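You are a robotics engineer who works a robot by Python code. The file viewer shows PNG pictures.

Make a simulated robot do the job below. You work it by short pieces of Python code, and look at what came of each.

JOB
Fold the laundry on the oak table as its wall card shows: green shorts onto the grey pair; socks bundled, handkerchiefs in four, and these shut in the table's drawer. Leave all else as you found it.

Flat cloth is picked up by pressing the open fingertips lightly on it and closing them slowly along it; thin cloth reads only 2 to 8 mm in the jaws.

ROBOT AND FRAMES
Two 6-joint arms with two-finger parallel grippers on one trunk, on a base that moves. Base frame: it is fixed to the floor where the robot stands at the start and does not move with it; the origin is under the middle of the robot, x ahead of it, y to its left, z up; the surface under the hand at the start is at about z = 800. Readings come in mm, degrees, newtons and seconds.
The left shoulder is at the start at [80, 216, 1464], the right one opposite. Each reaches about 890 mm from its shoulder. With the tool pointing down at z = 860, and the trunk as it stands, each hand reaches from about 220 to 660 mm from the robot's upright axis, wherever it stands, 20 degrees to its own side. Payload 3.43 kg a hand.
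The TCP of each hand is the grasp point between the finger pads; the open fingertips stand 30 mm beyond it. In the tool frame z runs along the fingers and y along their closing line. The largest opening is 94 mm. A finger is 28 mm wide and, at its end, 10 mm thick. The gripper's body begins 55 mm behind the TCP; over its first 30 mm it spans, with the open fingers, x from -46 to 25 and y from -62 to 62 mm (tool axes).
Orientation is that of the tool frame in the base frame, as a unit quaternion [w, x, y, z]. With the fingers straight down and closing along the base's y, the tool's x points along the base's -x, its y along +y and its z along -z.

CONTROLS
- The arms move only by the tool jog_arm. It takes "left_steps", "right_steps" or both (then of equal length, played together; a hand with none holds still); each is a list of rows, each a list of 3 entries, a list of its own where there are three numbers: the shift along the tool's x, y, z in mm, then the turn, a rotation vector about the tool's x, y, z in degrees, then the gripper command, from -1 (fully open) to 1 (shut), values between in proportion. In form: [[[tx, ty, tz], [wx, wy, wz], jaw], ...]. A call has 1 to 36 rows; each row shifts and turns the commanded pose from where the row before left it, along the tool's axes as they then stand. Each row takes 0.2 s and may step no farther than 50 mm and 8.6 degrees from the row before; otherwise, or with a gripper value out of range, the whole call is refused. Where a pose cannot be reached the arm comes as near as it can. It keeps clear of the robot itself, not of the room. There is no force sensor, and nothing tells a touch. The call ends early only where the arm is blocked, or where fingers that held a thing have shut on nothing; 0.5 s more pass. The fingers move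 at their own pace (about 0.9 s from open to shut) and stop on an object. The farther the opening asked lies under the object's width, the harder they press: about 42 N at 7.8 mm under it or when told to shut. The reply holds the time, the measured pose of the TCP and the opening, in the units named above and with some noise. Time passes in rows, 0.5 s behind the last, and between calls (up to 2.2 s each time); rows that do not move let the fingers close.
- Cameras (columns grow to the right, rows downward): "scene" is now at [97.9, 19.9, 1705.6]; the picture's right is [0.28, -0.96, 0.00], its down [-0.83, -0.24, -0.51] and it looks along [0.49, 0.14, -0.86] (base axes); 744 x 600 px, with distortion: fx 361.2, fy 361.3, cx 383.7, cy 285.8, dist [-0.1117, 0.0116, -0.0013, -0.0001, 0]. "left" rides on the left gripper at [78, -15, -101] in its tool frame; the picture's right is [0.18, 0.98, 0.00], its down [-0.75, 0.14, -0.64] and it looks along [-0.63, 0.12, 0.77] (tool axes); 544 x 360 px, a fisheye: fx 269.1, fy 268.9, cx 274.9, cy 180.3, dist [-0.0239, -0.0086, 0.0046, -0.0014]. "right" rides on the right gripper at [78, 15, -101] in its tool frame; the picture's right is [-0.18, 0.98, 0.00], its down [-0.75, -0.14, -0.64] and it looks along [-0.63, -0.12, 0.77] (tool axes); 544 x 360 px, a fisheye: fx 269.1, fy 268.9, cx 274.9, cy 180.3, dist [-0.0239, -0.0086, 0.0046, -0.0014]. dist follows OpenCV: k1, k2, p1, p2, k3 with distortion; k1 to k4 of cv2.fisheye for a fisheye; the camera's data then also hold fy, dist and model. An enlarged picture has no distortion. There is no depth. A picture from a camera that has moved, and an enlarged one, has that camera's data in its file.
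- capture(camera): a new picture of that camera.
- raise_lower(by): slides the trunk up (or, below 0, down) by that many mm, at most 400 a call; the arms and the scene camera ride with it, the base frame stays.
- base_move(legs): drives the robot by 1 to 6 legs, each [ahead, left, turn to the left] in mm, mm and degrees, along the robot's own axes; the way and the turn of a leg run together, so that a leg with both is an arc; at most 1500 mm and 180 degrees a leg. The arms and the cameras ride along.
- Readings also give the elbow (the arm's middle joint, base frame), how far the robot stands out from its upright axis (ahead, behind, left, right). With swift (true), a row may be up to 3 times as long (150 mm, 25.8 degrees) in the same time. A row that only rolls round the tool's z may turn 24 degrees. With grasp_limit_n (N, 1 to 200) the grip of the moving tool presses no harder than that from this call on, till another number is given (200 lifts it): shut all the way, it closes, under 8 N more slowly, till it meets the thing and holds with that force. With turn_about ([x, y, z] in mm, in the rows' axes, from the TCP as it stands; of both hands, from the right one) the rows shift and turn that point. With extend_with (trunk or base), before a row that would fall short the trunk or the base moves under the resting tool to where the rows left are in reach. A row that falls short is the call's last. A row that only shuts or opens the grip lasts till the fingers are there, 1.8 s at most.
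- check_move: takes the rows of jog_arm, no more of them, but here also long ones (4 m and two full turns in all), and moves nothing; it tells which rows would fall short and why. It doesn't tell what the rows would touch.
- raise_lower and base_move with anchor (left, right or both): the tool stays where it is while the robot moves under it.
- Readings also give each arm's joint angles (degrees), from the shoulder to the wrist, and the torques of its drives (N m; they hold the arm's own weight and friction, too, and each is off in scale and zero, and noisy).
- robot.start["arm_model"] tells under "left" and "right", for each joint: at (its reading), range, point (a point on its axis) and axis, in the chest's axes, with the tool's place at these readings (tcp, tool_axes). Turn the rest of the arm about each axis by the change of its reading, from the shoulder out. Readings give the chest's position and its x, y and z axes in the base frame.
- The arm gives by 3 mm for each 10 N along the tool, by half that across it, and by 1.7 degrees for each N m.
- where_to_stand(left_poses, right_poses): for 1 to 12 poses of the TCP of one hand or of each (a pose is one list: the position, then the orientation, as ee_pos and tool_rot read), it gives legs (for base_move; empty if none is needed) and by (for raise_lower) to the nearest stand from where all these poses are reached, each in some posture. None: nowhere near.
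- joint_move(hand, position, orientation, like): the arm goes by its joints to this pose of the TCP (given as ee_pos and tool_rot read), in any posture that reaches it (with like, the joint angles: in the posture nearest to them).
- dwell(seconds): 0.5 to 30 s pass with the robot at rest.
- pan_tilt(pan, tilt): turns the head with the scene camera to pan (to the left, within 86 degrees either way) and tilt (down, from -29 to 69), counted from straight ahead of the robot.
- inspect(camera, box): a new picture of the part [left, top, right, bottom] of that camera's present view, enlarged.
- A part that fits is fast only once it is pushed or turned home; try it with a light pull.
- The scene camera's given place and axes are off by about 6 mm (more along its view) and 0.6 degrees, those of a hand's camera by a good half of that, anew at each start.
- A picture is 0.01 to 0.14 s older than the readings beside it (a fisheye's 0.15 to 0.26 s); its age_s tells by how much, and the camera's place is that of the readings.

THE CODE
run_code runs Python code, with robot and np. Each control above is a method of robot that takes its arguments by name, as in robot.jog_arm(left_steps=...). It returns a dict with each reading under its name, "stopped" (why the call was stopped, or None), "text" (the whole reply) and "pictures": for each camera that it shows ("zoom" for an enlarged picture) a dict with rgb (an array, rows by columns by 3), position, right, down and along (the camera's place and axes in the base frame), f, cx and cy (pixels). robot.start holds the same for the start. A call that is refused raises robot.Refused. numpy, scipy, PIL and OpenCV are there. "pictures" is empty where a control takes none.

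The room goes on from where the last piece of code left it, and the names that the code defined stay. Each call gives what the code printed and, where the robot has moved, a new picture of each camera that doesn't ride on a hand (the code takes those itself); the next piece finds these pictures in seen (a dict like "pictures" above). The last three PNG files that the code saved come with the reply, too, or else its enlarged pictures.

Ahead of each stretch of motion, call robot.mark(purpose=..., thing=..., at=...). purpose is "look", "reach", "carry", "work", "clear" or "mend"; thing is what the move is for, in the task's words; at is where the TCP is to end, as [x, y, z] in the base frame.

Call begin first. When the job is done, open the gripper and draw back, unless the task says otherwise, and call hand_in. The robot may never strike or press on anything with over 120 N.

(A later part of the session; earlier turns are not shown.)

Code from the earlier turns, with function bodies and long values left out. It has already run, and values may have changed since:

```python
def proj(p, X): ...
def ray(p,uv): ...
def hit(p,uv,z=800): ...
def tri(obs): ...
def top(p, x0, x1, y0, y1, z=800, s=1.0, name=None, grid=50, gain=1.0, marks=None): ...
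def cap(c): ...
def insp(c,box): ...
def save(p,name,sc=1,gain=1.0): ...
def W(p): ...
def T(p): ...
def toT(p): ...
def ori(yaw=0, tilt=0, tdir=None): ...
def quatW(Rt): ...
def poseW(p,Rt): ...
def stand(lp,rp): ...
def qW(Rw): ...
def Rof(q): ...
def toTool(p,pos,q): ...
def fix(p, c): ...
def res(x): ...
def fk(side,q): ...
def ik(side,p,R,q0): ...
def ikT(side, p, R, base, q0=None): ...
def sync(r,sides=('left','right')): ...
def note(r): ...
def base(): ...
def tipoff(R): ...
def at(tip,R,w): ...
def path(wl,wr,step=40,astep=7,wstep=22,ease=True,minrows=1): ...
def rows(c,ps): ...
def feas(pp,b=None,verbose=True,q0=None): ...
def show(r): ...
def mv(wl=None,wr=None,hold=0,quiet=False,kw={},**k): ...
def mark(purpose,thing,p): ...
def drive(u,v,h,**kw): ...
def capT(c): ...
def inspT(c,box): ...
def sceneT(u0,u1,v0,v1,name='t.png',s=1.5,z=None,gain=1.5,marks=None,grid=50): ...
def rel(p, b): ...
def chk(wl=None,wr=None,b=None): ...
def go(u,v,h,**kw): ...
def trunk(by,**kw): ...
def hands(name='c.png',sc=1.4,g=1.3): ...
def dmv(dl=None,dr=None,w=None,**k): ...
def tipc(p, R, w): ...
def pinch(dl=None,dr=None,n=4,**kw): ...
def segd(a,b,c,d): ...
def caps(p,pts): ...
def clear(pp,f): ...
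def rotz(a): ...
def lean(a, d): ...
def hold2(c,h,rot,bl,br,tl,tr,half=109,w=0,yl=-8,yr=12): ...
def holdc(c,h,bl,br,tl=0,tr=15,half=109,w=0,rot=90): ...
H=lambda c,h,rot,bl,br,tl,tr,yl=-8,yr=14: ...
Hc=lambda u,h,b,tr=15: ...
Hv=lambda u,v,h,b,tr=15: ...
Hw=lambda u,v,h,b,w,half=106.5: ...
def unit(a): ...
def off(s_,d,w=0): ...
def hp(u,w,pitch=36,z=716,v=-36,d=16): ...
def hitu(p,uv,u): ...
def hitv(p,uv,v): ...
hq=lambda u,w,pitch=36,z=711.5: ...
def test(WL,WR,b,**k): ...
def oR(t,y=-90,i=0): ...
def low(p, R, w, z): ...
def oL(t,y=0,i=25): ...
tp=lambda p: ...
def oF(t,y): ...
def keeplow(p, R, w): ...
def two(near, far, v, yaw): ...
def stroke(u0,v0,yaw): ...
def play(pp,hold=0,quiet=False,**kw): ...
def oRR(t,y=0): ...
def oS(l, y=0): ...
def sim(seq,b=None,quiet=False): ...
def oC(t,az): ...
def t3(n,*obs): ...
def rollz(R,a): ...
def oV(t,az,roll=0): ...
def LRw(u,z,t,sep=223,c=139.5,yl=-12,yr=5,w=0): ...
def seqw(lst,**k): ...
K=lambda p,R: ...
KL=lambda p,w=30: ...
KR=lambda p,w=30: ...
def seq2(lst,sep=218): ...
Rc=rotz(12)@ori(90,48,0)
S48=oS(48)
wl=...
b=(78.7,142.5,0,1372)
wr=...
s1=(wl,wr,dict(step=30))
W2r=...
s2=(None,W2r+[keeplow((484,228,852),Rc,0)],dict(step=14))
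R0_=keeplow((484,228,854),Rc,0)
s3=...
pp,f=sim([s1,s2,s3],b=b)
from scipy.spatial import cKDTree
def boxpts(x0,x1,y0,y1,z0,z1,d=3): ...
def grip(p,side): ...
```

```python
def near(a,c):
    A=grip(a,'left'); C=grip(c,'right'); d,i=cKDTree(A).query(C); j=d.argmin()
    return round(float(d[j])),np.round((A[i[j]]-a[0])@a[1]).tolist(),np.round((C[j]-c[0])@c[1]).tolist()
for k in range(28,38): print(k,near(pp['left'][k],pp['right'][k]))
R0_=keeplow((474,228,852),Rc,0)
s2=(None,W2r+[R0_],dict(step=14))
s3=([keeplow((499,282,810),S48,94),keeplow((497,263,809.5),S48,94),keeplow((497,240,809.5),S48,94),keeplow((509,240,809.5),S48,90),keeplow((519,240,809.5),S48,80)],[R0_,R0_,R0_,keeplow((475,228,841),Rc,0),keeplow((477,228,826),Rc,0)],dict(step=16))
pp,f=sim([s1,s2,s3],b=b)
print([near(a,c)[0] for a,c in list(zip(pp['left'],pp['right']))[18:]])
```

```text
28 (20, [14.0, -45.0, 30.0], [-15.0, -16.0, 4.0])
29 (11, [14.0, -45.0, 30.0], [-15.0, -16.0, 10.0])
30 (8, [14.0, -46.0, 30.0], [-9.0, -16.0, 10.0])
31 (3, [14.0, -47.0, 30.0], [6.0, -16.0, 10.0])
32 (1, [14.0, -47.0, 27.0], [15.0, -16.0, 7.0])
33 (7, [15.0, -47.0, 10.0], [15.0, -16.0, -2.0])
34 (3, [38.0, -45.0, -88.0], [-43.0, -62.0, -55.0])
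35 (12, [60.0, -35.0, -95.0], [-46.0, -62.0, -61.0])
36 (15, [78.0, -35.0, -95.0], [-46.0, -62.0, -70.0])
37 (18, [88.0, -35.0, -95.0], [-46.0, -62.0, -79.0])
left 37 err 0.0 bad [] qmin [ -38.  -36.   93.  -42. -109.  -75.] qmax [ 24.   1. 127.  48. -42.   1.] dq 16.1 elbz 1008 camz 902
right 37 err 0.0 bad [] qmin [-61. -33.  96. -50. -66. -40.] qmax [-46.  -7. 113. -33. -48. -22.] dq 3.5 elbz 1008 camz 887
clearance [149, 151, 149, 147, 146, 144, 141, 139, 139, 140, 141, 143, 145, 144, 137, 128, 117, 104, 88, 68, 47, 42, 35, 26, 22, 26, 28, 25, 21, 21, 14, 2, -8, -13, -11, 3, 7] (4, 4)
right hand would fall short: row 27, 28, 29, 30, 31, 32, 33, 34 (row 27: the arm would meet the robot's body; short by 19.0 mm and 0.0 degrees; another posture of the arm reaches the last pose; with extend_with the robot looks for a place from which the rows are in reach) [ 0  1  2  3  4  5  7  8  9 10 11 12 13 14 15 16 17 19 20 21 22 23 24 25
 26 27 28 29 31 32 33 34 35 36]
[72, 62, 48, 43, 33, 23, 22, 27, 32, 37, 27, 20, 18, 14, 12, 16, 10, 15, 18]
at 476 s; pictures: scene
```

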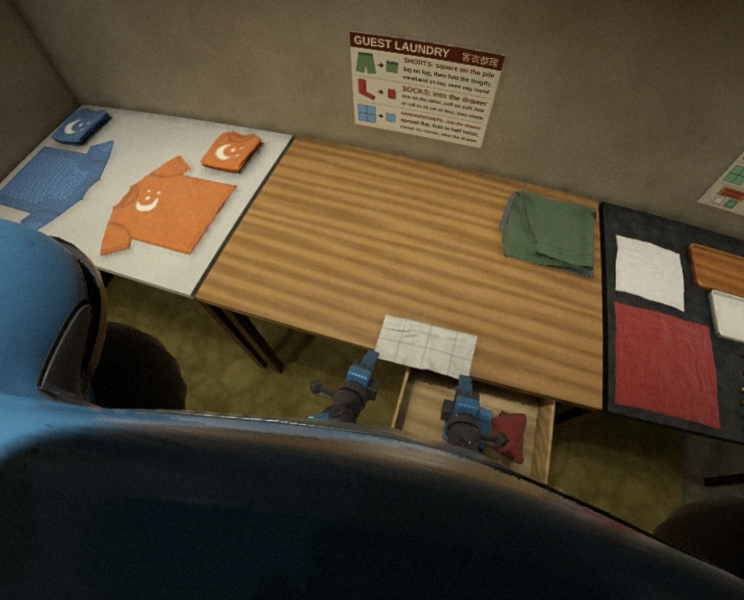

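```python
R0_=keeplow((484,228,848),Rc,0)
s2=(None,W2r+[R0_],dict(step=14))
s3=([keeplow((501,282,810),S48,94),keeplow((500,263,809.5),S48,94),keeplow((501,240,809.5),S48,94),keeplow((511,240,809.5),S48,90),keeplow((520,240,809.5),S48,80)],[R0_,R0_,R0_,keeplow((482,228,839),Rc,0),keeplow((480,228,826),Rc,0)],dict(step=16))
pp,f=sim([s1,s2,s3],b=b)
print([near(a,c)[0] for a,c in list(zip(pp['left'],pp['right']))[18:]])
```

```text
left 37 err 0.0 bad [] qmin [ -38.  -36.   93.  -42. -109.  -75.] qmax [ 24.   1. 127.  48. -42.   1.] dq 16.1 elbz 1008 camz 902
right 37 err 0.0 bad [] qmin [-61. -33.  96. -50. -65. -40.] qmax [-46.  -7. 113. -33. -48. -22.] dq 3.3 elbz 1008 camz 887
clearance [149, 151, 149, 147, 146, 144, 141, 139, 139, 140, 141, 143, 145, 144, 137, 128, 117, 104, 88, 68, 47, 42, 35, 27, 22, 25, 27, 23, 18, 16, 10, -2, -13, -20, -18, 0, 5] (4, 4)
every row is in reach [ 0  1  2  3  4  5  7  8  9 10 11 12 13 14 15 16 17 19 20 21 22 23 24 25
 26 27 28 29 31 32 33 34 35 36]
[72, 62, 48, 43, 34, 23, 21, 26, 29, 30, 23, 14, 12, 9, 9, 12, 10, 15, 18]
at 476 s; pictures: scene
```

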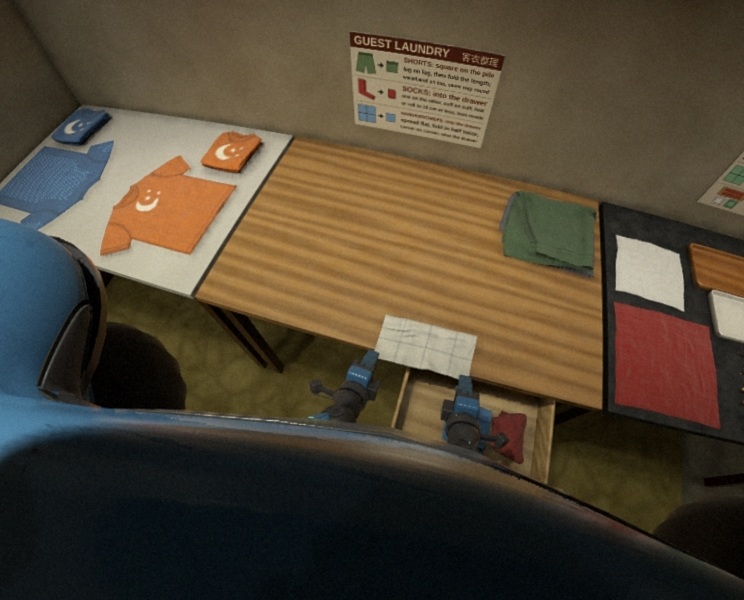

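```python
mark('reach',"white handkerchief, left end",(500,305,816))
trunk(-68,anchor='both')
r=mv(s1[0],s1[1],**s1[2])
LZ=inspT('left',[170,20,390,220]); RZ=inspT('right',[170,20,390,220]); save(LZ,'b.png',1.5,1.2); save(RZ,'c.png',1.5,1.2)
sceneT(400,700,-30,330,s=2.7,gain=1.15,name='a.png')
```

```text
left tcp [422.8 262.6 839.6] tip [447.4 260.5 822.5] err [0. 0. 0.] rot [0. 0. 0.] w 23.8 tq [1.57, -2.32, 0.49, 7.18, -0.66, 0.38, -0.14]
right tcp [423.4  31.9 838.7] tip [448.   33.4 821.6] err [0. 0. 0.] rot [0. 0. 0.] w 23.8 tq [1.13, 0.73, 0.27, 7.98, -0.39, 0.62, 0.13]
t 477.5 stopped None base [  78.7  142.6    0.  1372.3]
left tcp [499.4 297.2 869. ] tip [499.4 274.9 848.9] err [-0.6  0.  -0.5] rot [-0.3  0.1  0.3] w 89.6 tq [2.14, 6.81, 0.87, 7.13, 1.03, -0.17, -0.14]
right tcp [436.2 219.1 818.8] tip [457.2 226.4 798.7] err [-0.4 -0.  -0.1] rot [-0.1 -0.  -0.3] w 39.7 tq [1.47, 7.41, 0.25, 8.47, -0.15, 0.74, -0.01]
t 482.1 stopped None base [  78.6  142.6    0.  1372.4]
at 482 s; pictures: scene, b.png, c.png, a.png
```

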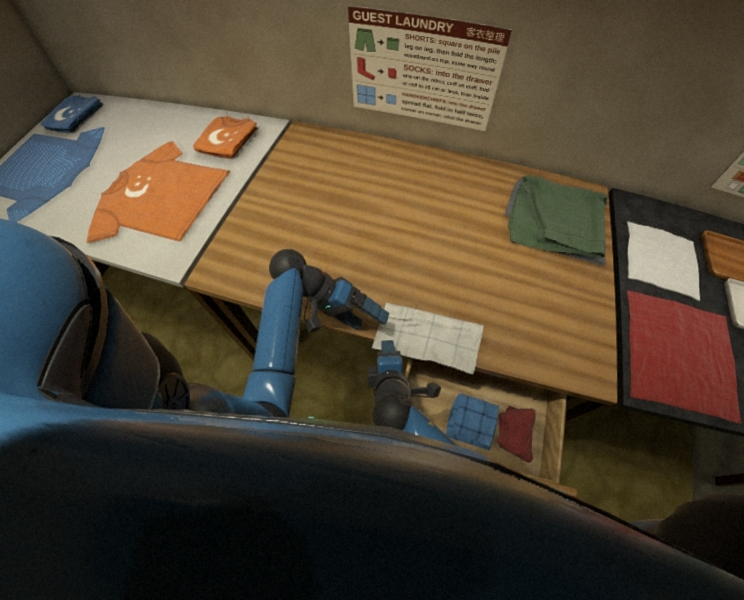

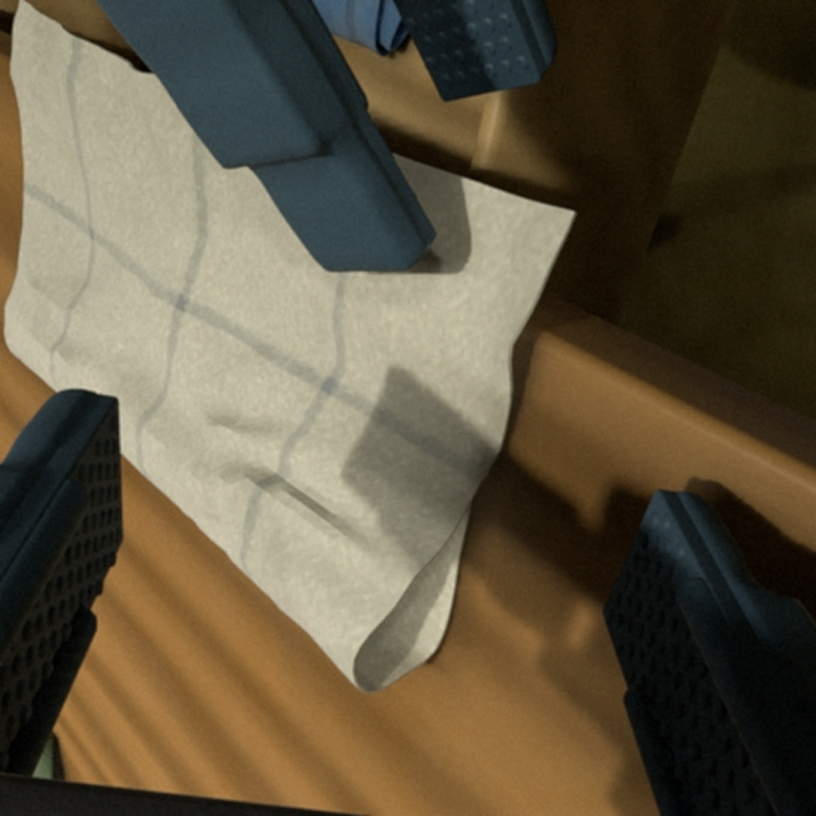

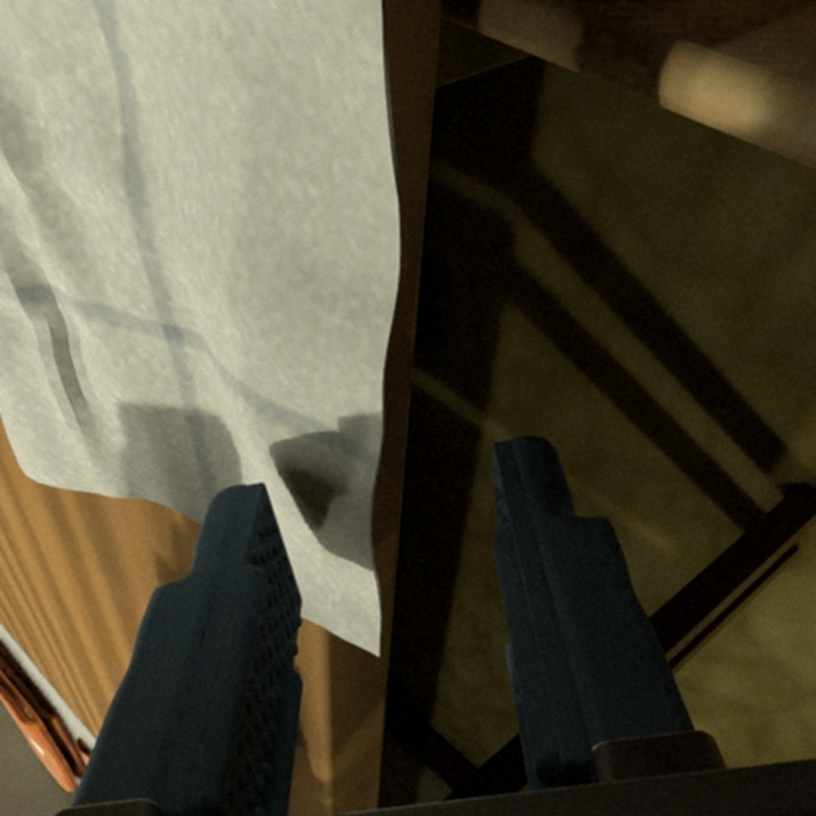

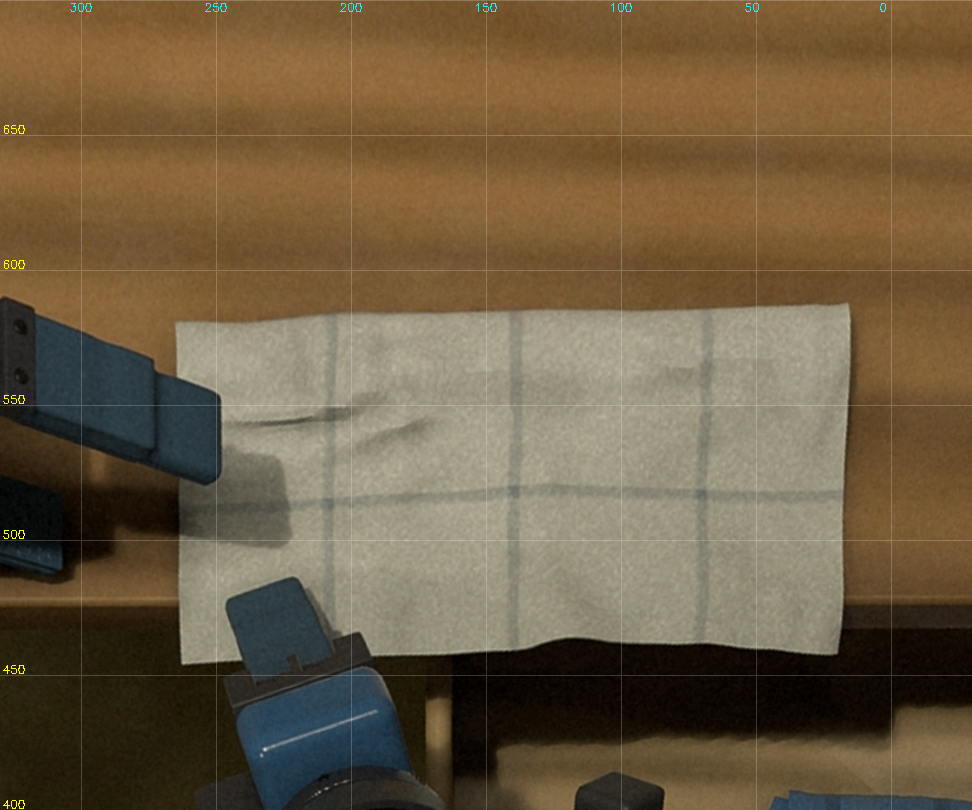

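```python
mark('reach',"white handkerchief, near left corner",(483,228,811))
r=mv(None,W2r,step=[14,8,8,6,6,6],wstep=10,hold=1)
print(r['right_gripper_width'])
LZ=inspT('left',[170,20,390,220]); RZ=inspT('right',[170,20,390,220]); save(LZ,'b.png',1.5,1.2); save(RZ,'c.png',1.5,1.2)
```

```text
left tcp [499.7 297.7 869.3] tip [499.7 275.4 849.2] err [-0.3  0.5 -0.2] rot [-0.3  0.1  0.2] w 89.6 tq [1.74, 7.07, 0.9, 6.68, 0.97, -0.18, -0.12]
right tcp [460.7 223.2 831.2] tip [482.5 227.8 811.1] err [-0.5 -0.2  0.1] rot [0.  0.1 0.1] w 1.9 tq [1.02, 8.7, 0.11, 8.29, -0.29, 0.61, 0.07]
t 484.2 stopped None base [  78.7  142.6    0.  1372.4]
1.9
at 484 s; pictures: scene, b.png, c.png
```

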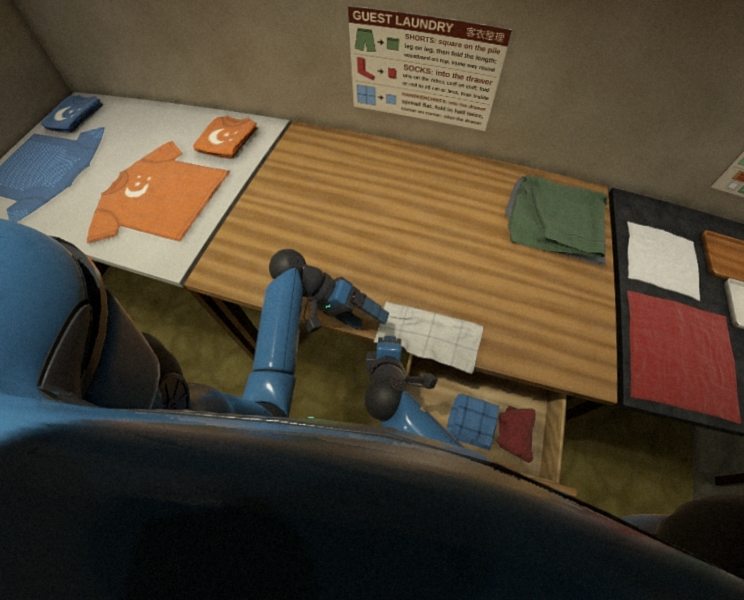

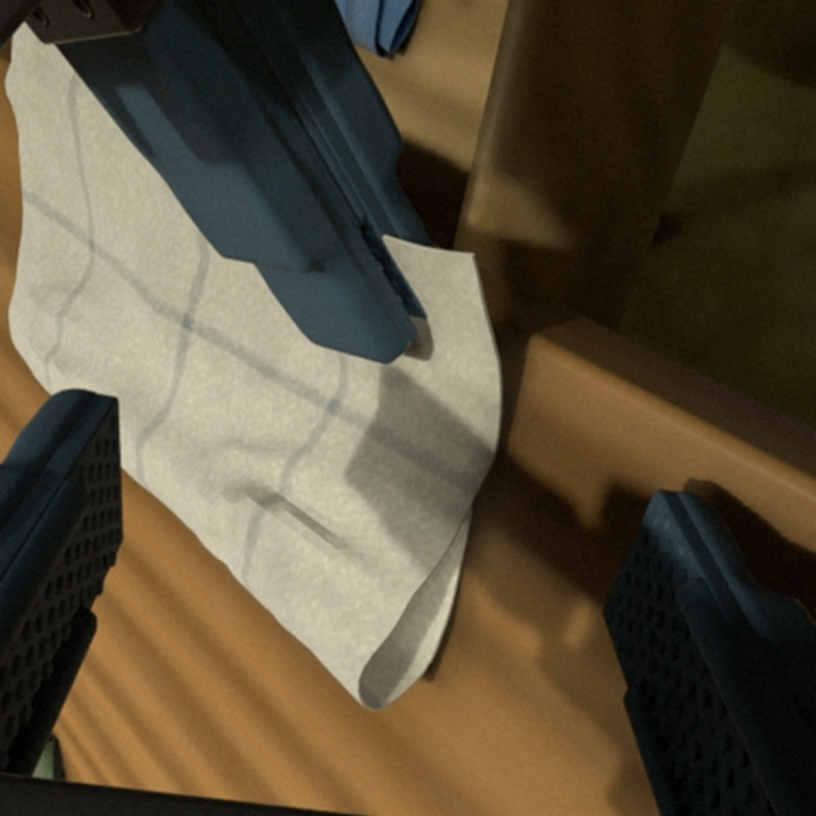

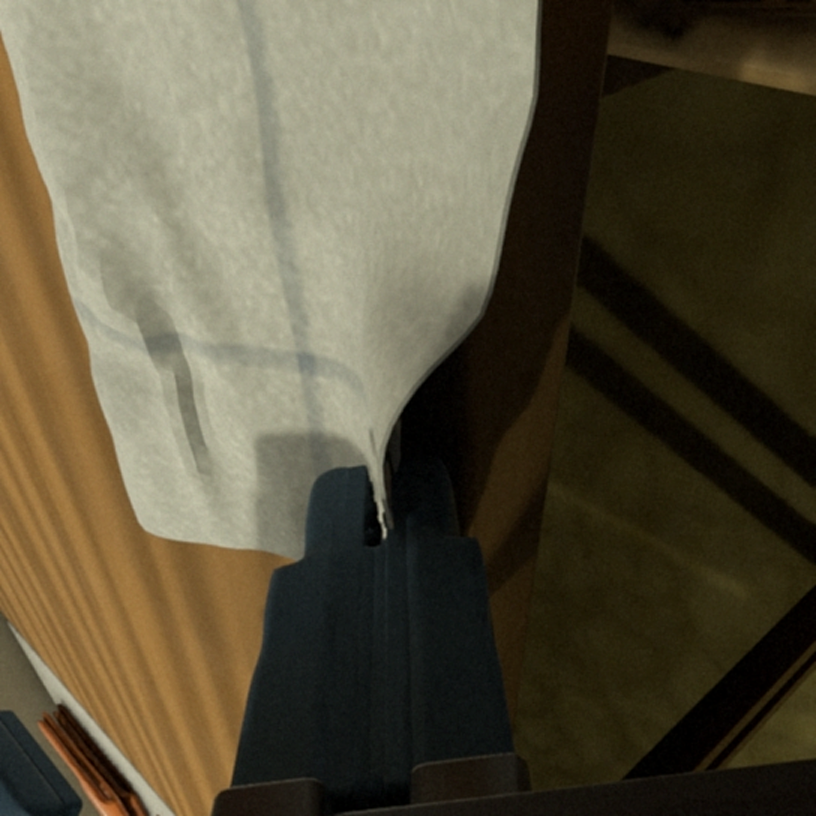

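```python
RZ=inspT('right',[245,100,315,170]); save(RZ,'c.png',1.7,2.6)
```

```text
at 484 s; pictures: c.png
```

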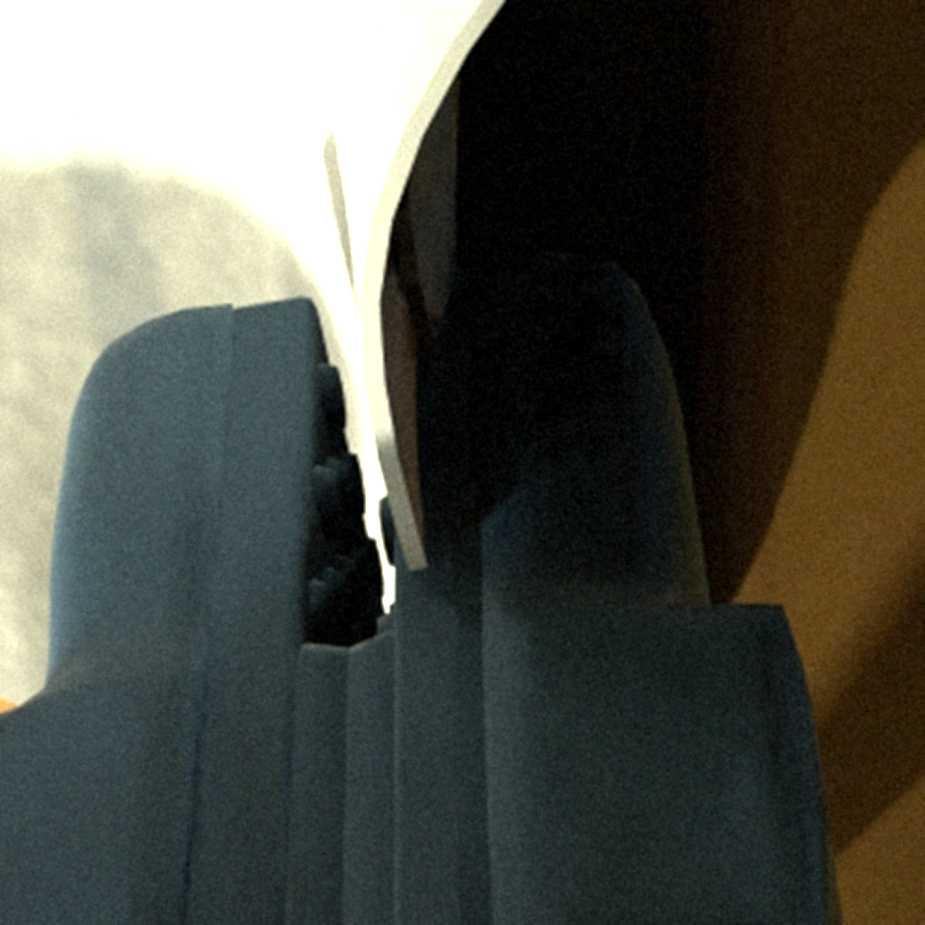

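```python
mark('work',"white handkerchief, near left corner",(484,228,848))
r=mv(None,[R0_],step=12)
LZ=inspT('left',[170,20,390,220]); RZ=inspT('right',[170,20,390,220]); save(LZ,'b.png',1.7,1.5); save(RZ,'c.png',1.5,1.6)
```

```text
left tcp [499.7 297.7 869.3] tip [499.7 275.4 849.2] err [-0.3  0.5 -0.2] rot [-0.3  0.1  0.2] w 89.6 tq [1.94, 6.82, 0.42, 6.9, 0.98, -0.15, -0.12]
right tcp [461.9 222.5 868.4] tip [483.7 227.1 848.3] err [-0.3 -0.9  0.3] rot [-0.1  0.2  0.1] w 1.9 tq [0.78, 9.12, 0.3, 8.23, -0.25, 0.55, 0.01]
t 485.6 stopped None base [  78.7  142.6    0.  1372.4]
at 486 s; pictures: scene, b.png, c.png
```

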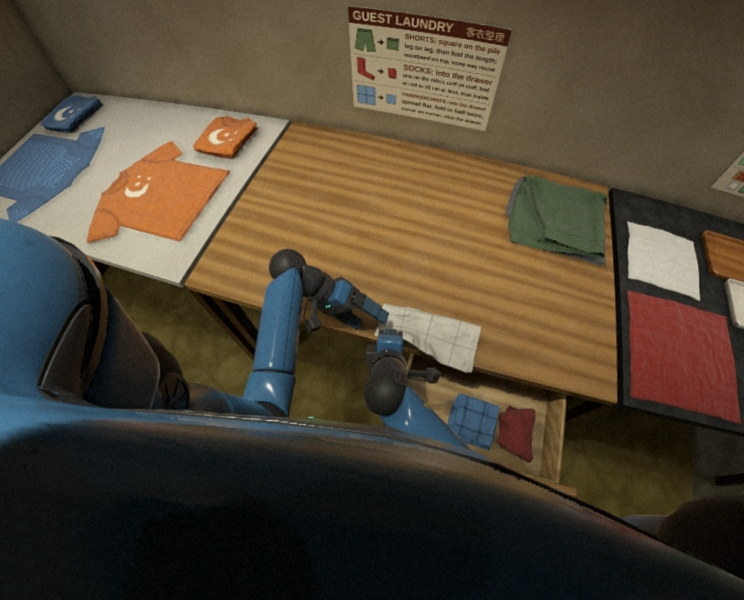

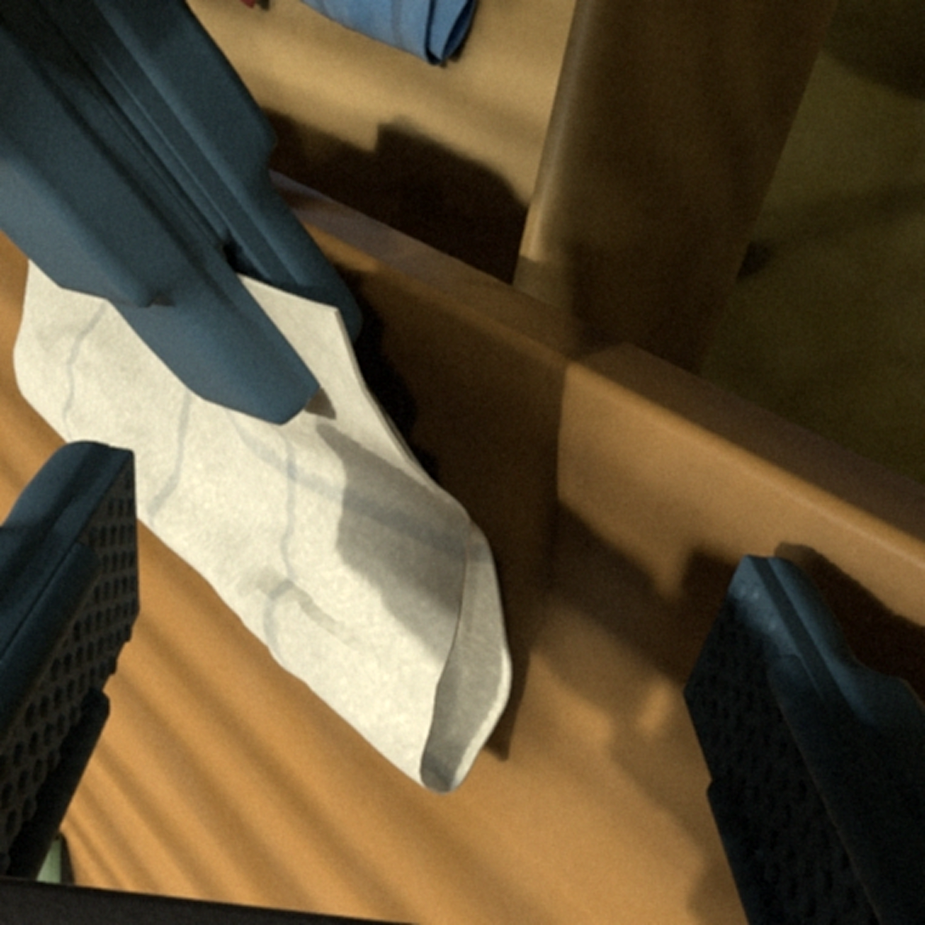

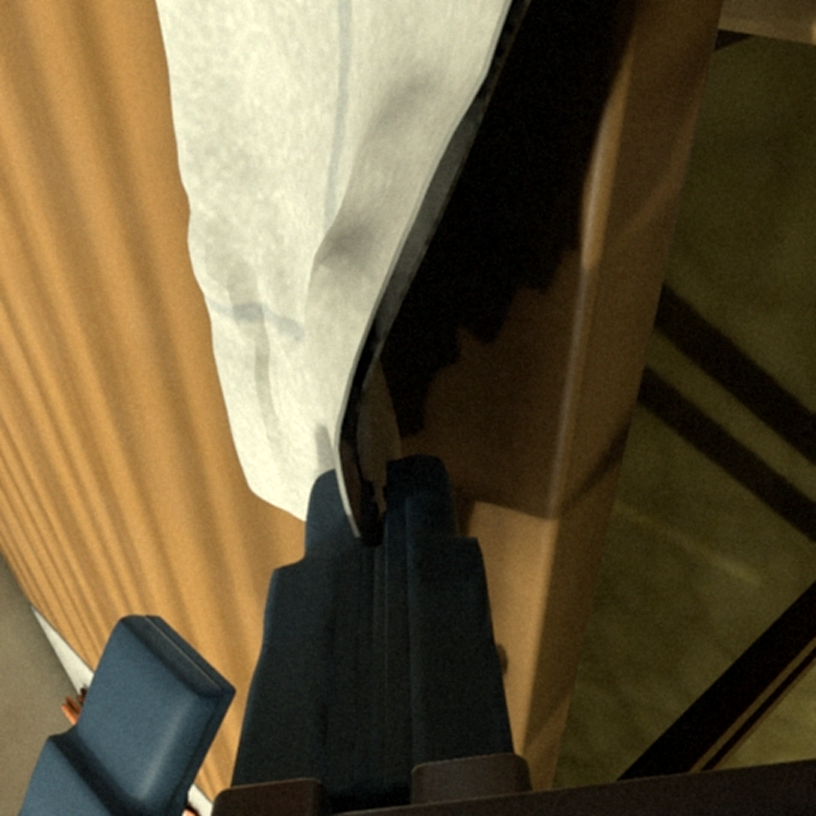

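```python
print([np.round(hit(LZ,np.array(px)/1.7,z)[0]).tolist() for px,z in (((510,670),803),((470,520),818),((470,520),826),((440,790),808),((335,308),868))])
wl=[keeplow((501,282,810),S48,94),keeplow((500,263,809.5),S48,94),keeplow((501,238,809.5),S48,94)]
mark('reach',"white handkerchief, left end",(518,236,810))
r=mv(wl,None,step=[16,12,11],wstep=16)
LZ=inspT('left',[170,20,440,220]); RZ=inspT('right',[170,20,390,220]); save(LZ,'b.png',1.7,1.7); save(RZ,'c.png',1.5,1.8)
```

```text
[[543.0, 261.0, 803.0], [507.0, 252.0, 818.0], [502.0, 259.0, 826.0], [585.0, 254.0, 808.0], [460.0, 265.0, 868.0]]
left tcp [501.8 228.8 865. ] tip [501.8 206.5 844.9] err [ 0.8 -0.1  0.5] rot [-0.3  0.1  0.2] w 93.7 tq [2.1, 6.37, 0.61, 6.93, 1.06, -0.04, -0.21]
right tcp [462.1 222.9 868.1] tip [483.9 227.5 848. ] err [-0.1 -0.5  0. ] rot [-0.1  0.2  0.1] w 1.9 tq [1.09, 8.56, 0.16, 8.0, -0.35, 0.7, 0.0]
t 487.4 stopped None base [  78.9  142.7    0.  1372.4]
at 487 s; pictures: scene, b.png, c.png
```

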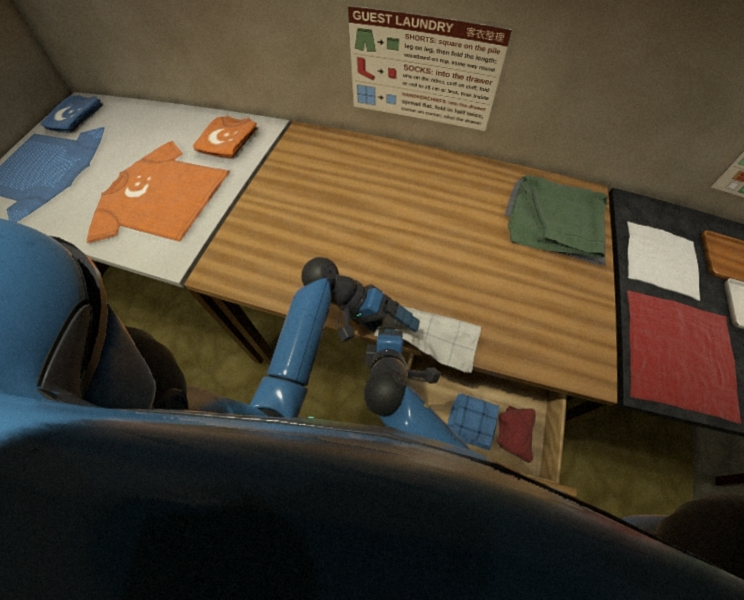

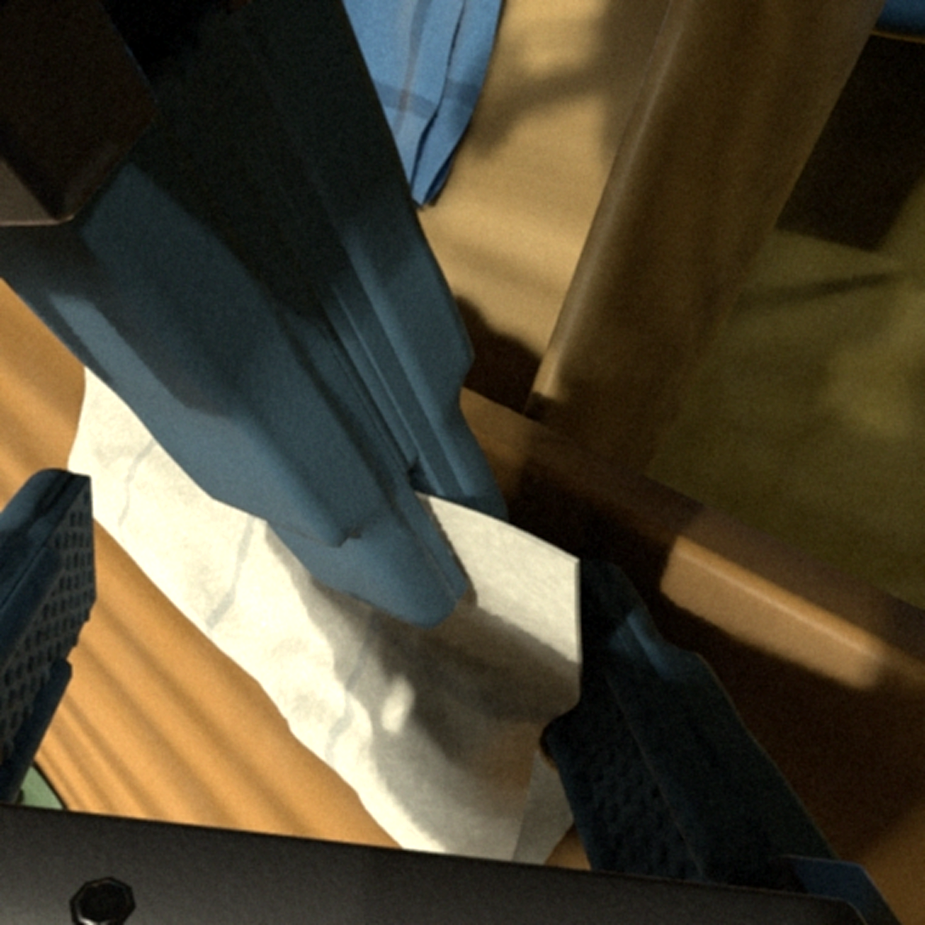

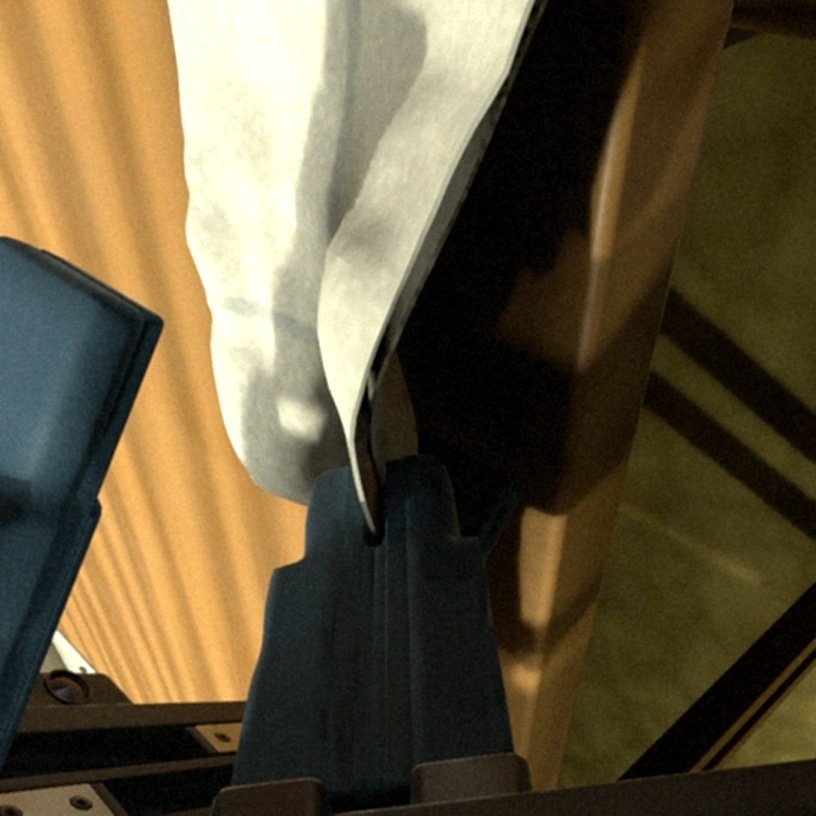

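```python
LZ2=inspT('left',[300,120,400,220]); 
import cv2
im=np.clip(LZ2['rgb'].astype(float)*2.4,0,255).astype(np.uint8); im=cv2.resize(im,None,fx=1.8,fy=1.8,interpolation=cv2.INTER_CUBIC)
for u in (487.5,515.5):
    for d in (0,10,20,30):
        p=proj(LZ2,np.array([u,238+0.743*d,810+0.669*d]))*1.8; p=np.ravel(p)
        cv2.circle(im,(int(p[0]),int(p[1])),4,(255,0,0),-1)
from PIL import Image
Image.fromarray(im).save('b.png')
S=inspT('scene',[370,295,450,365]); save(S,'a.png',1.2,1.3)
```

```text
at 487 s; pictures: b.png, a.png
```

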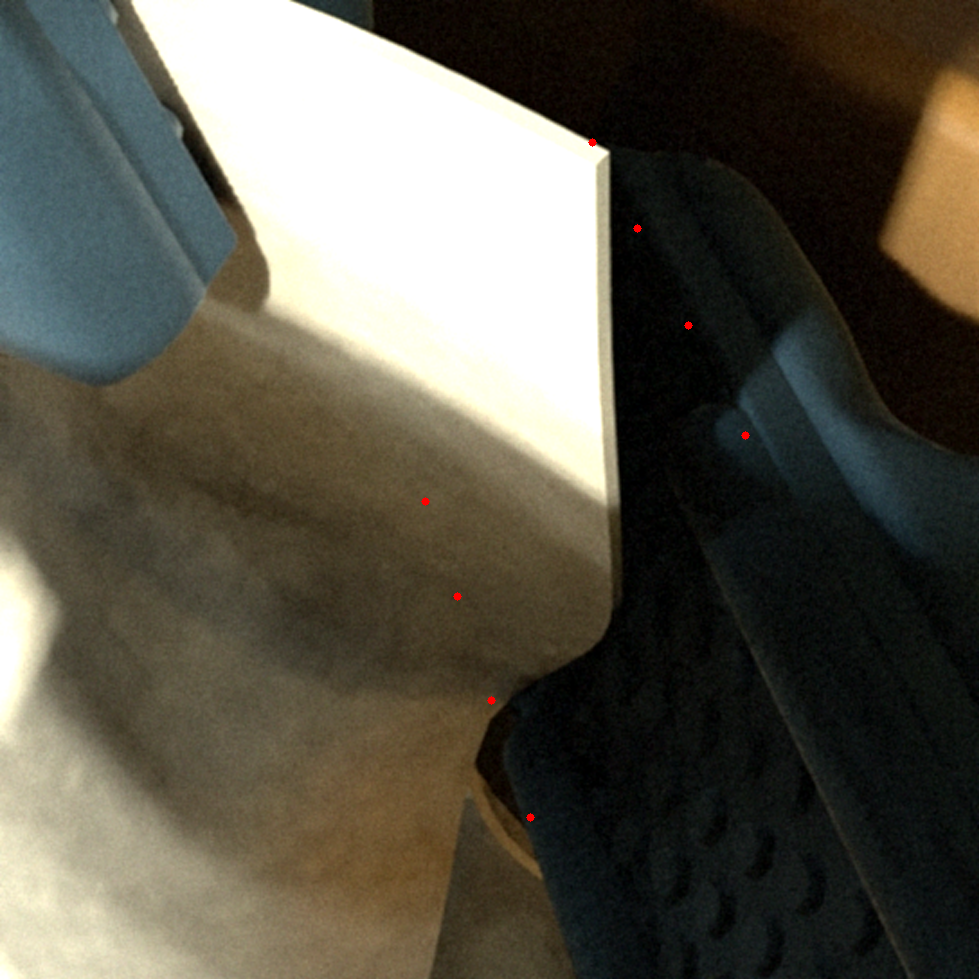

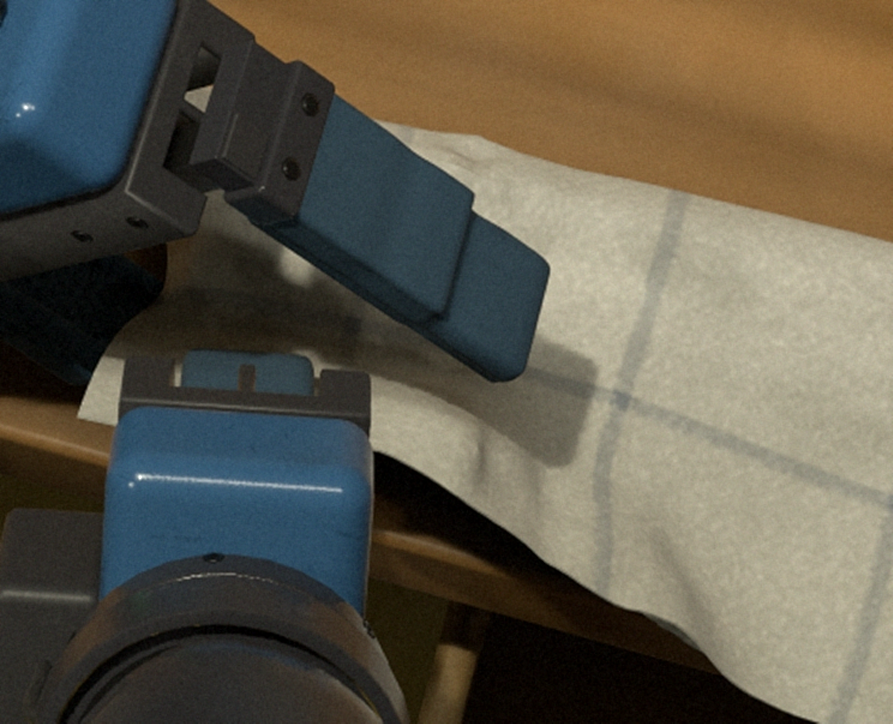

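```python
wl=[keeplow((511,237,809.5),S48,90),keeplow((521,236,809.5),S48,80)]
wr=[keeplow((482,228,839),Rc,0),keeplow((480,228,826),Rc,0)]
r=mv(wl,wr,step=9,wstep=16)
LZ=inspT('left',[170,20,440,220]); RZ=inspT('right',[120,20,390,220]); save(LZ,'b.png',1.7,2.0); save(RZ,'c.png',1.5,1.6)
sceneT(420,640,-20,300,s=3,gain=1.15,grid=20,name='a.png')
```

```text
left tcp [521.5 231.5 859.8] tip [521.5 209.2 839.7] err [ 0.5 -0.   0.5] rot [-0.4  0.2  0.2] w 79.7 tq [1.48, 7.61, 0.59, 6.98, 0.94, -0.04, -0.15]
right tcp [458.3 222.7 846. ] tip [480.1 227.4 825.9] err [ 0.1 -0.6 -0.1] rot [0.  0.1 0.1] w 1.9 tq [1.42, 8.2, 0.49, 8.35, -0.21, 0.6, -0.06]
t 488.5 stopped None base [  78.9  142.7    0.  1372.4]
at 489 s; pictures: scene, b.png, c.png, a.png
```

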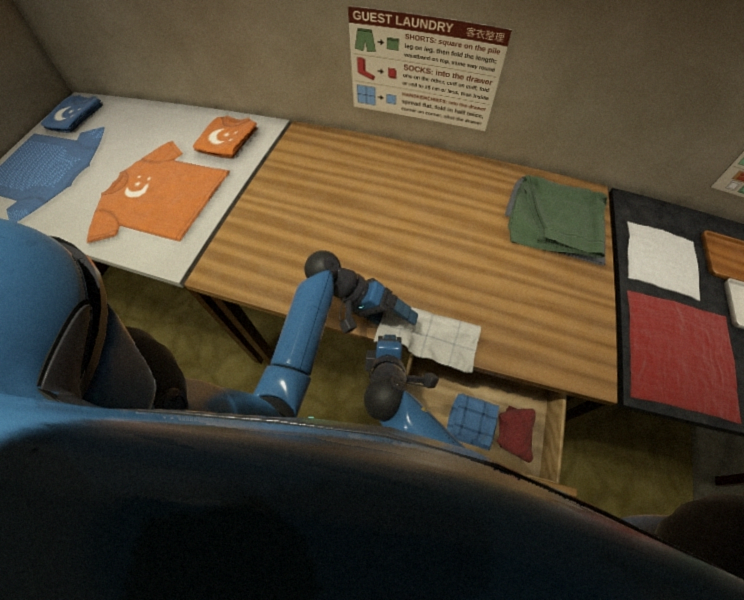

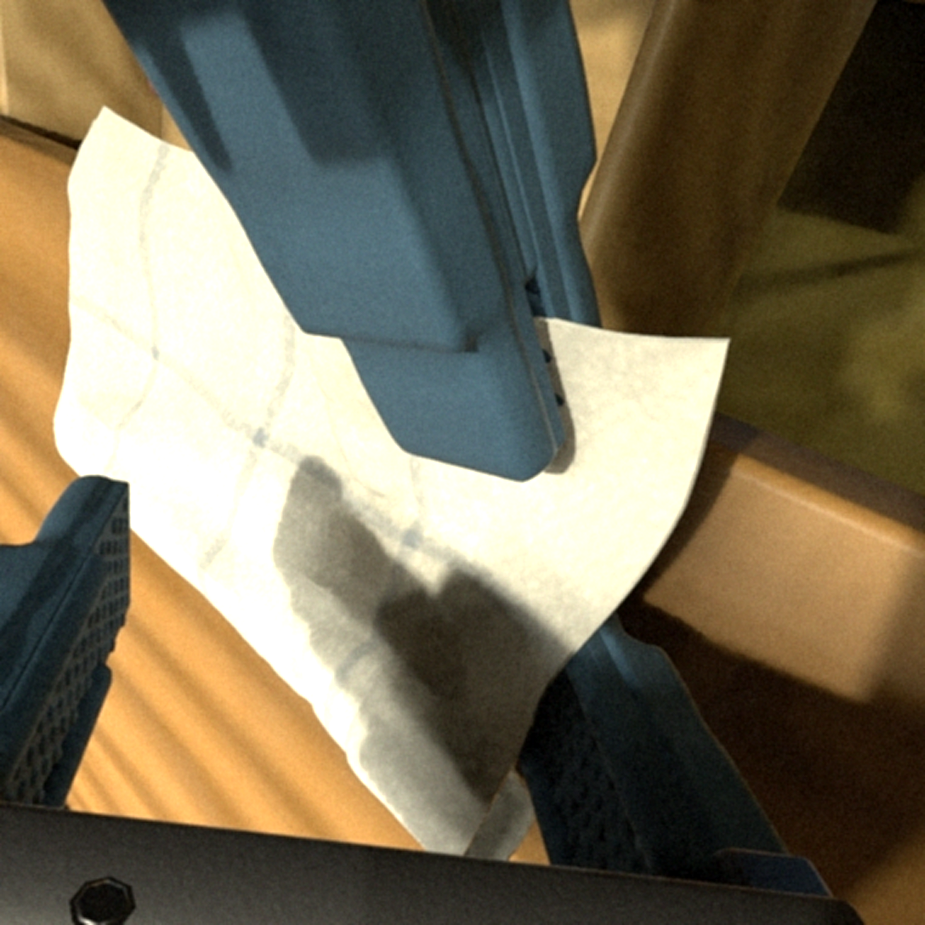

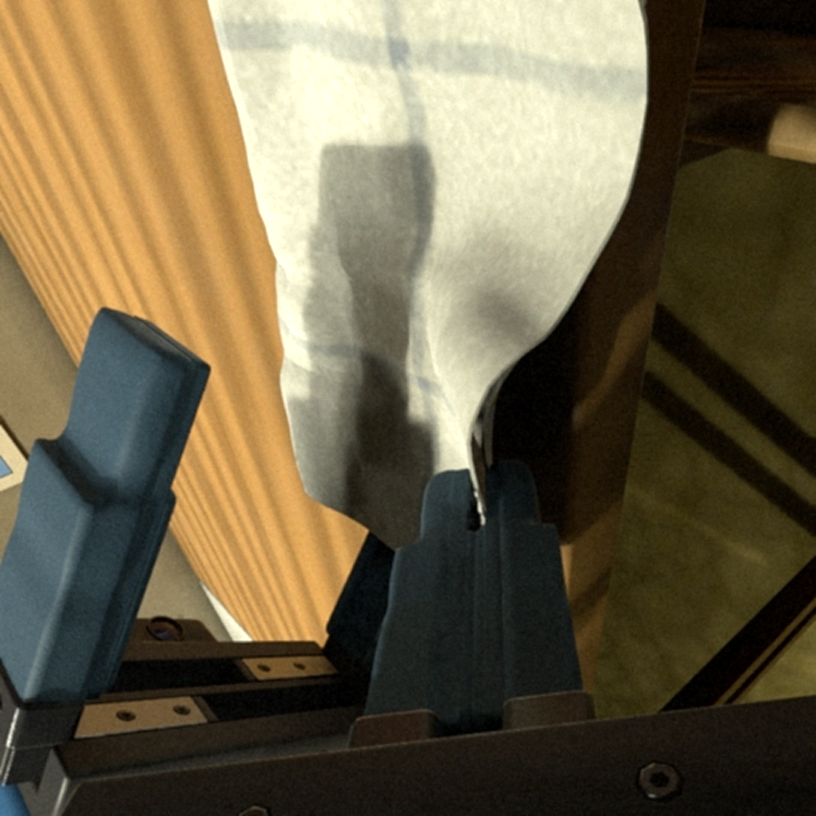

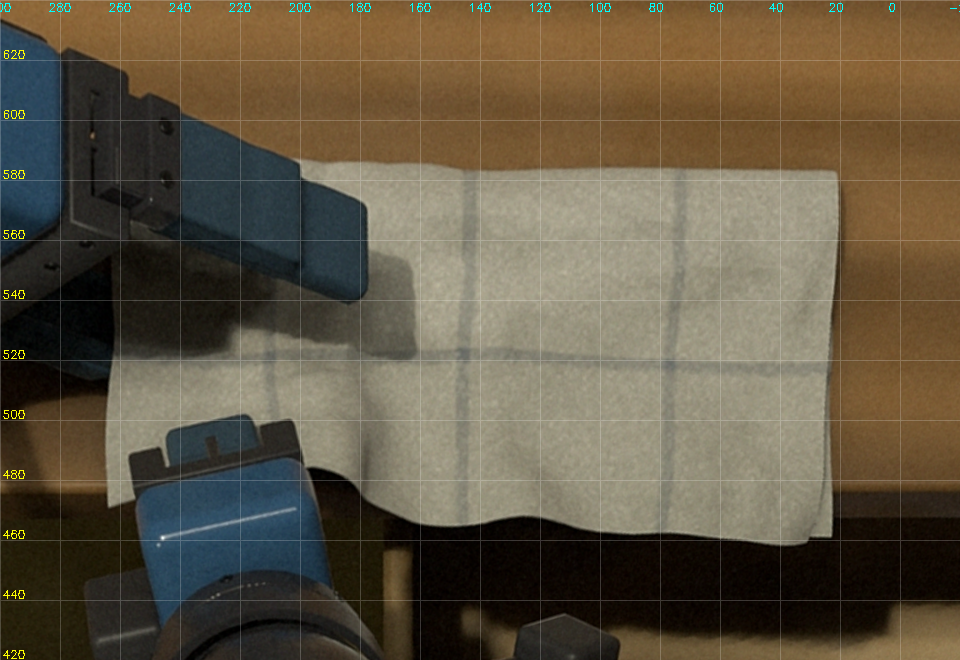

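```python
P=(520,235,810)
r=mv([keeplow(P,S48,50),keeplow(P,S48,20),keeplow(P,S48,0)],[keeplow((479,228,820),Rc,0)]*3,step=14,wstep=14,hold=1)
print(r['left_gripper_width'])
if r['left_gripper_width']>1.7:
    mark('clear',"white handkerchief, near left corner",(440,-160,845))
    wr=[keeplow((479,228,820),Rc,18),keeplow((446,221,816),rotz(18)@ori(90,46,0),20),tipc((440,150,828),oRR(42,16),24),tipc((440,40,835),oRR(38,5),30),tipc((440,-160,845),oRR(28,-20),30)]
    r=mv(None,wr,step=[6,14,30,40,42],wstep=10)
LZ=inspT('left',[120,0,440,220]); save(LZ,'b.png',1.7,1.2)
sceneT(420,640,-20,300,s=3,gain=1.15,grid=20,name='a.png')
```

```text
left tcp [520.5 257.3 830.2] tip [520.5 235.  810.1] err [0.5 0.  0.1] rot [-0.1  0.   0.1] w 6.2 tq [1.69, 7.82, 0.46, 7.07, 0.87, -0.24, -0.08]
right tcp [457.1 223.  840.3] tip [478.9 227.6 820.2] err [-0.1 -0.4  0.2] rot [-0.1  0.2  0.1] w 1.9 tq [1.19, 8.52, 0.25, 8.23, -0.33, 0.66, 0.05]
t 490.2 stopped None base [  78.9  142.7    0.  1372.4]
6.2
left tcp [520.4 257.2 830.3] tip [520.4 234.9 810.2] err [ 0.4 -0.1  0.2] rot [-0.1  0.   0.1] w 6.2 tq [2.0, 7.89, 0.5, 6.55, 1.0, -0.19, -0.13]
right tcp [ 426.1 -156.2  870.9] tip [ 439.3 -161.   844.4] err [-0.7 -1.  -0.6] rot [ 0.2 -0.   0.2] w 30.0 tq [0.67, 2.8, 0.28, 7.8, 0.26, 0.79, 0.09]
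t 493.7 stopped None base [  78.9  142.4    0.  1372.4]
at 494 s; pictures: scene, b.png, a.png
```

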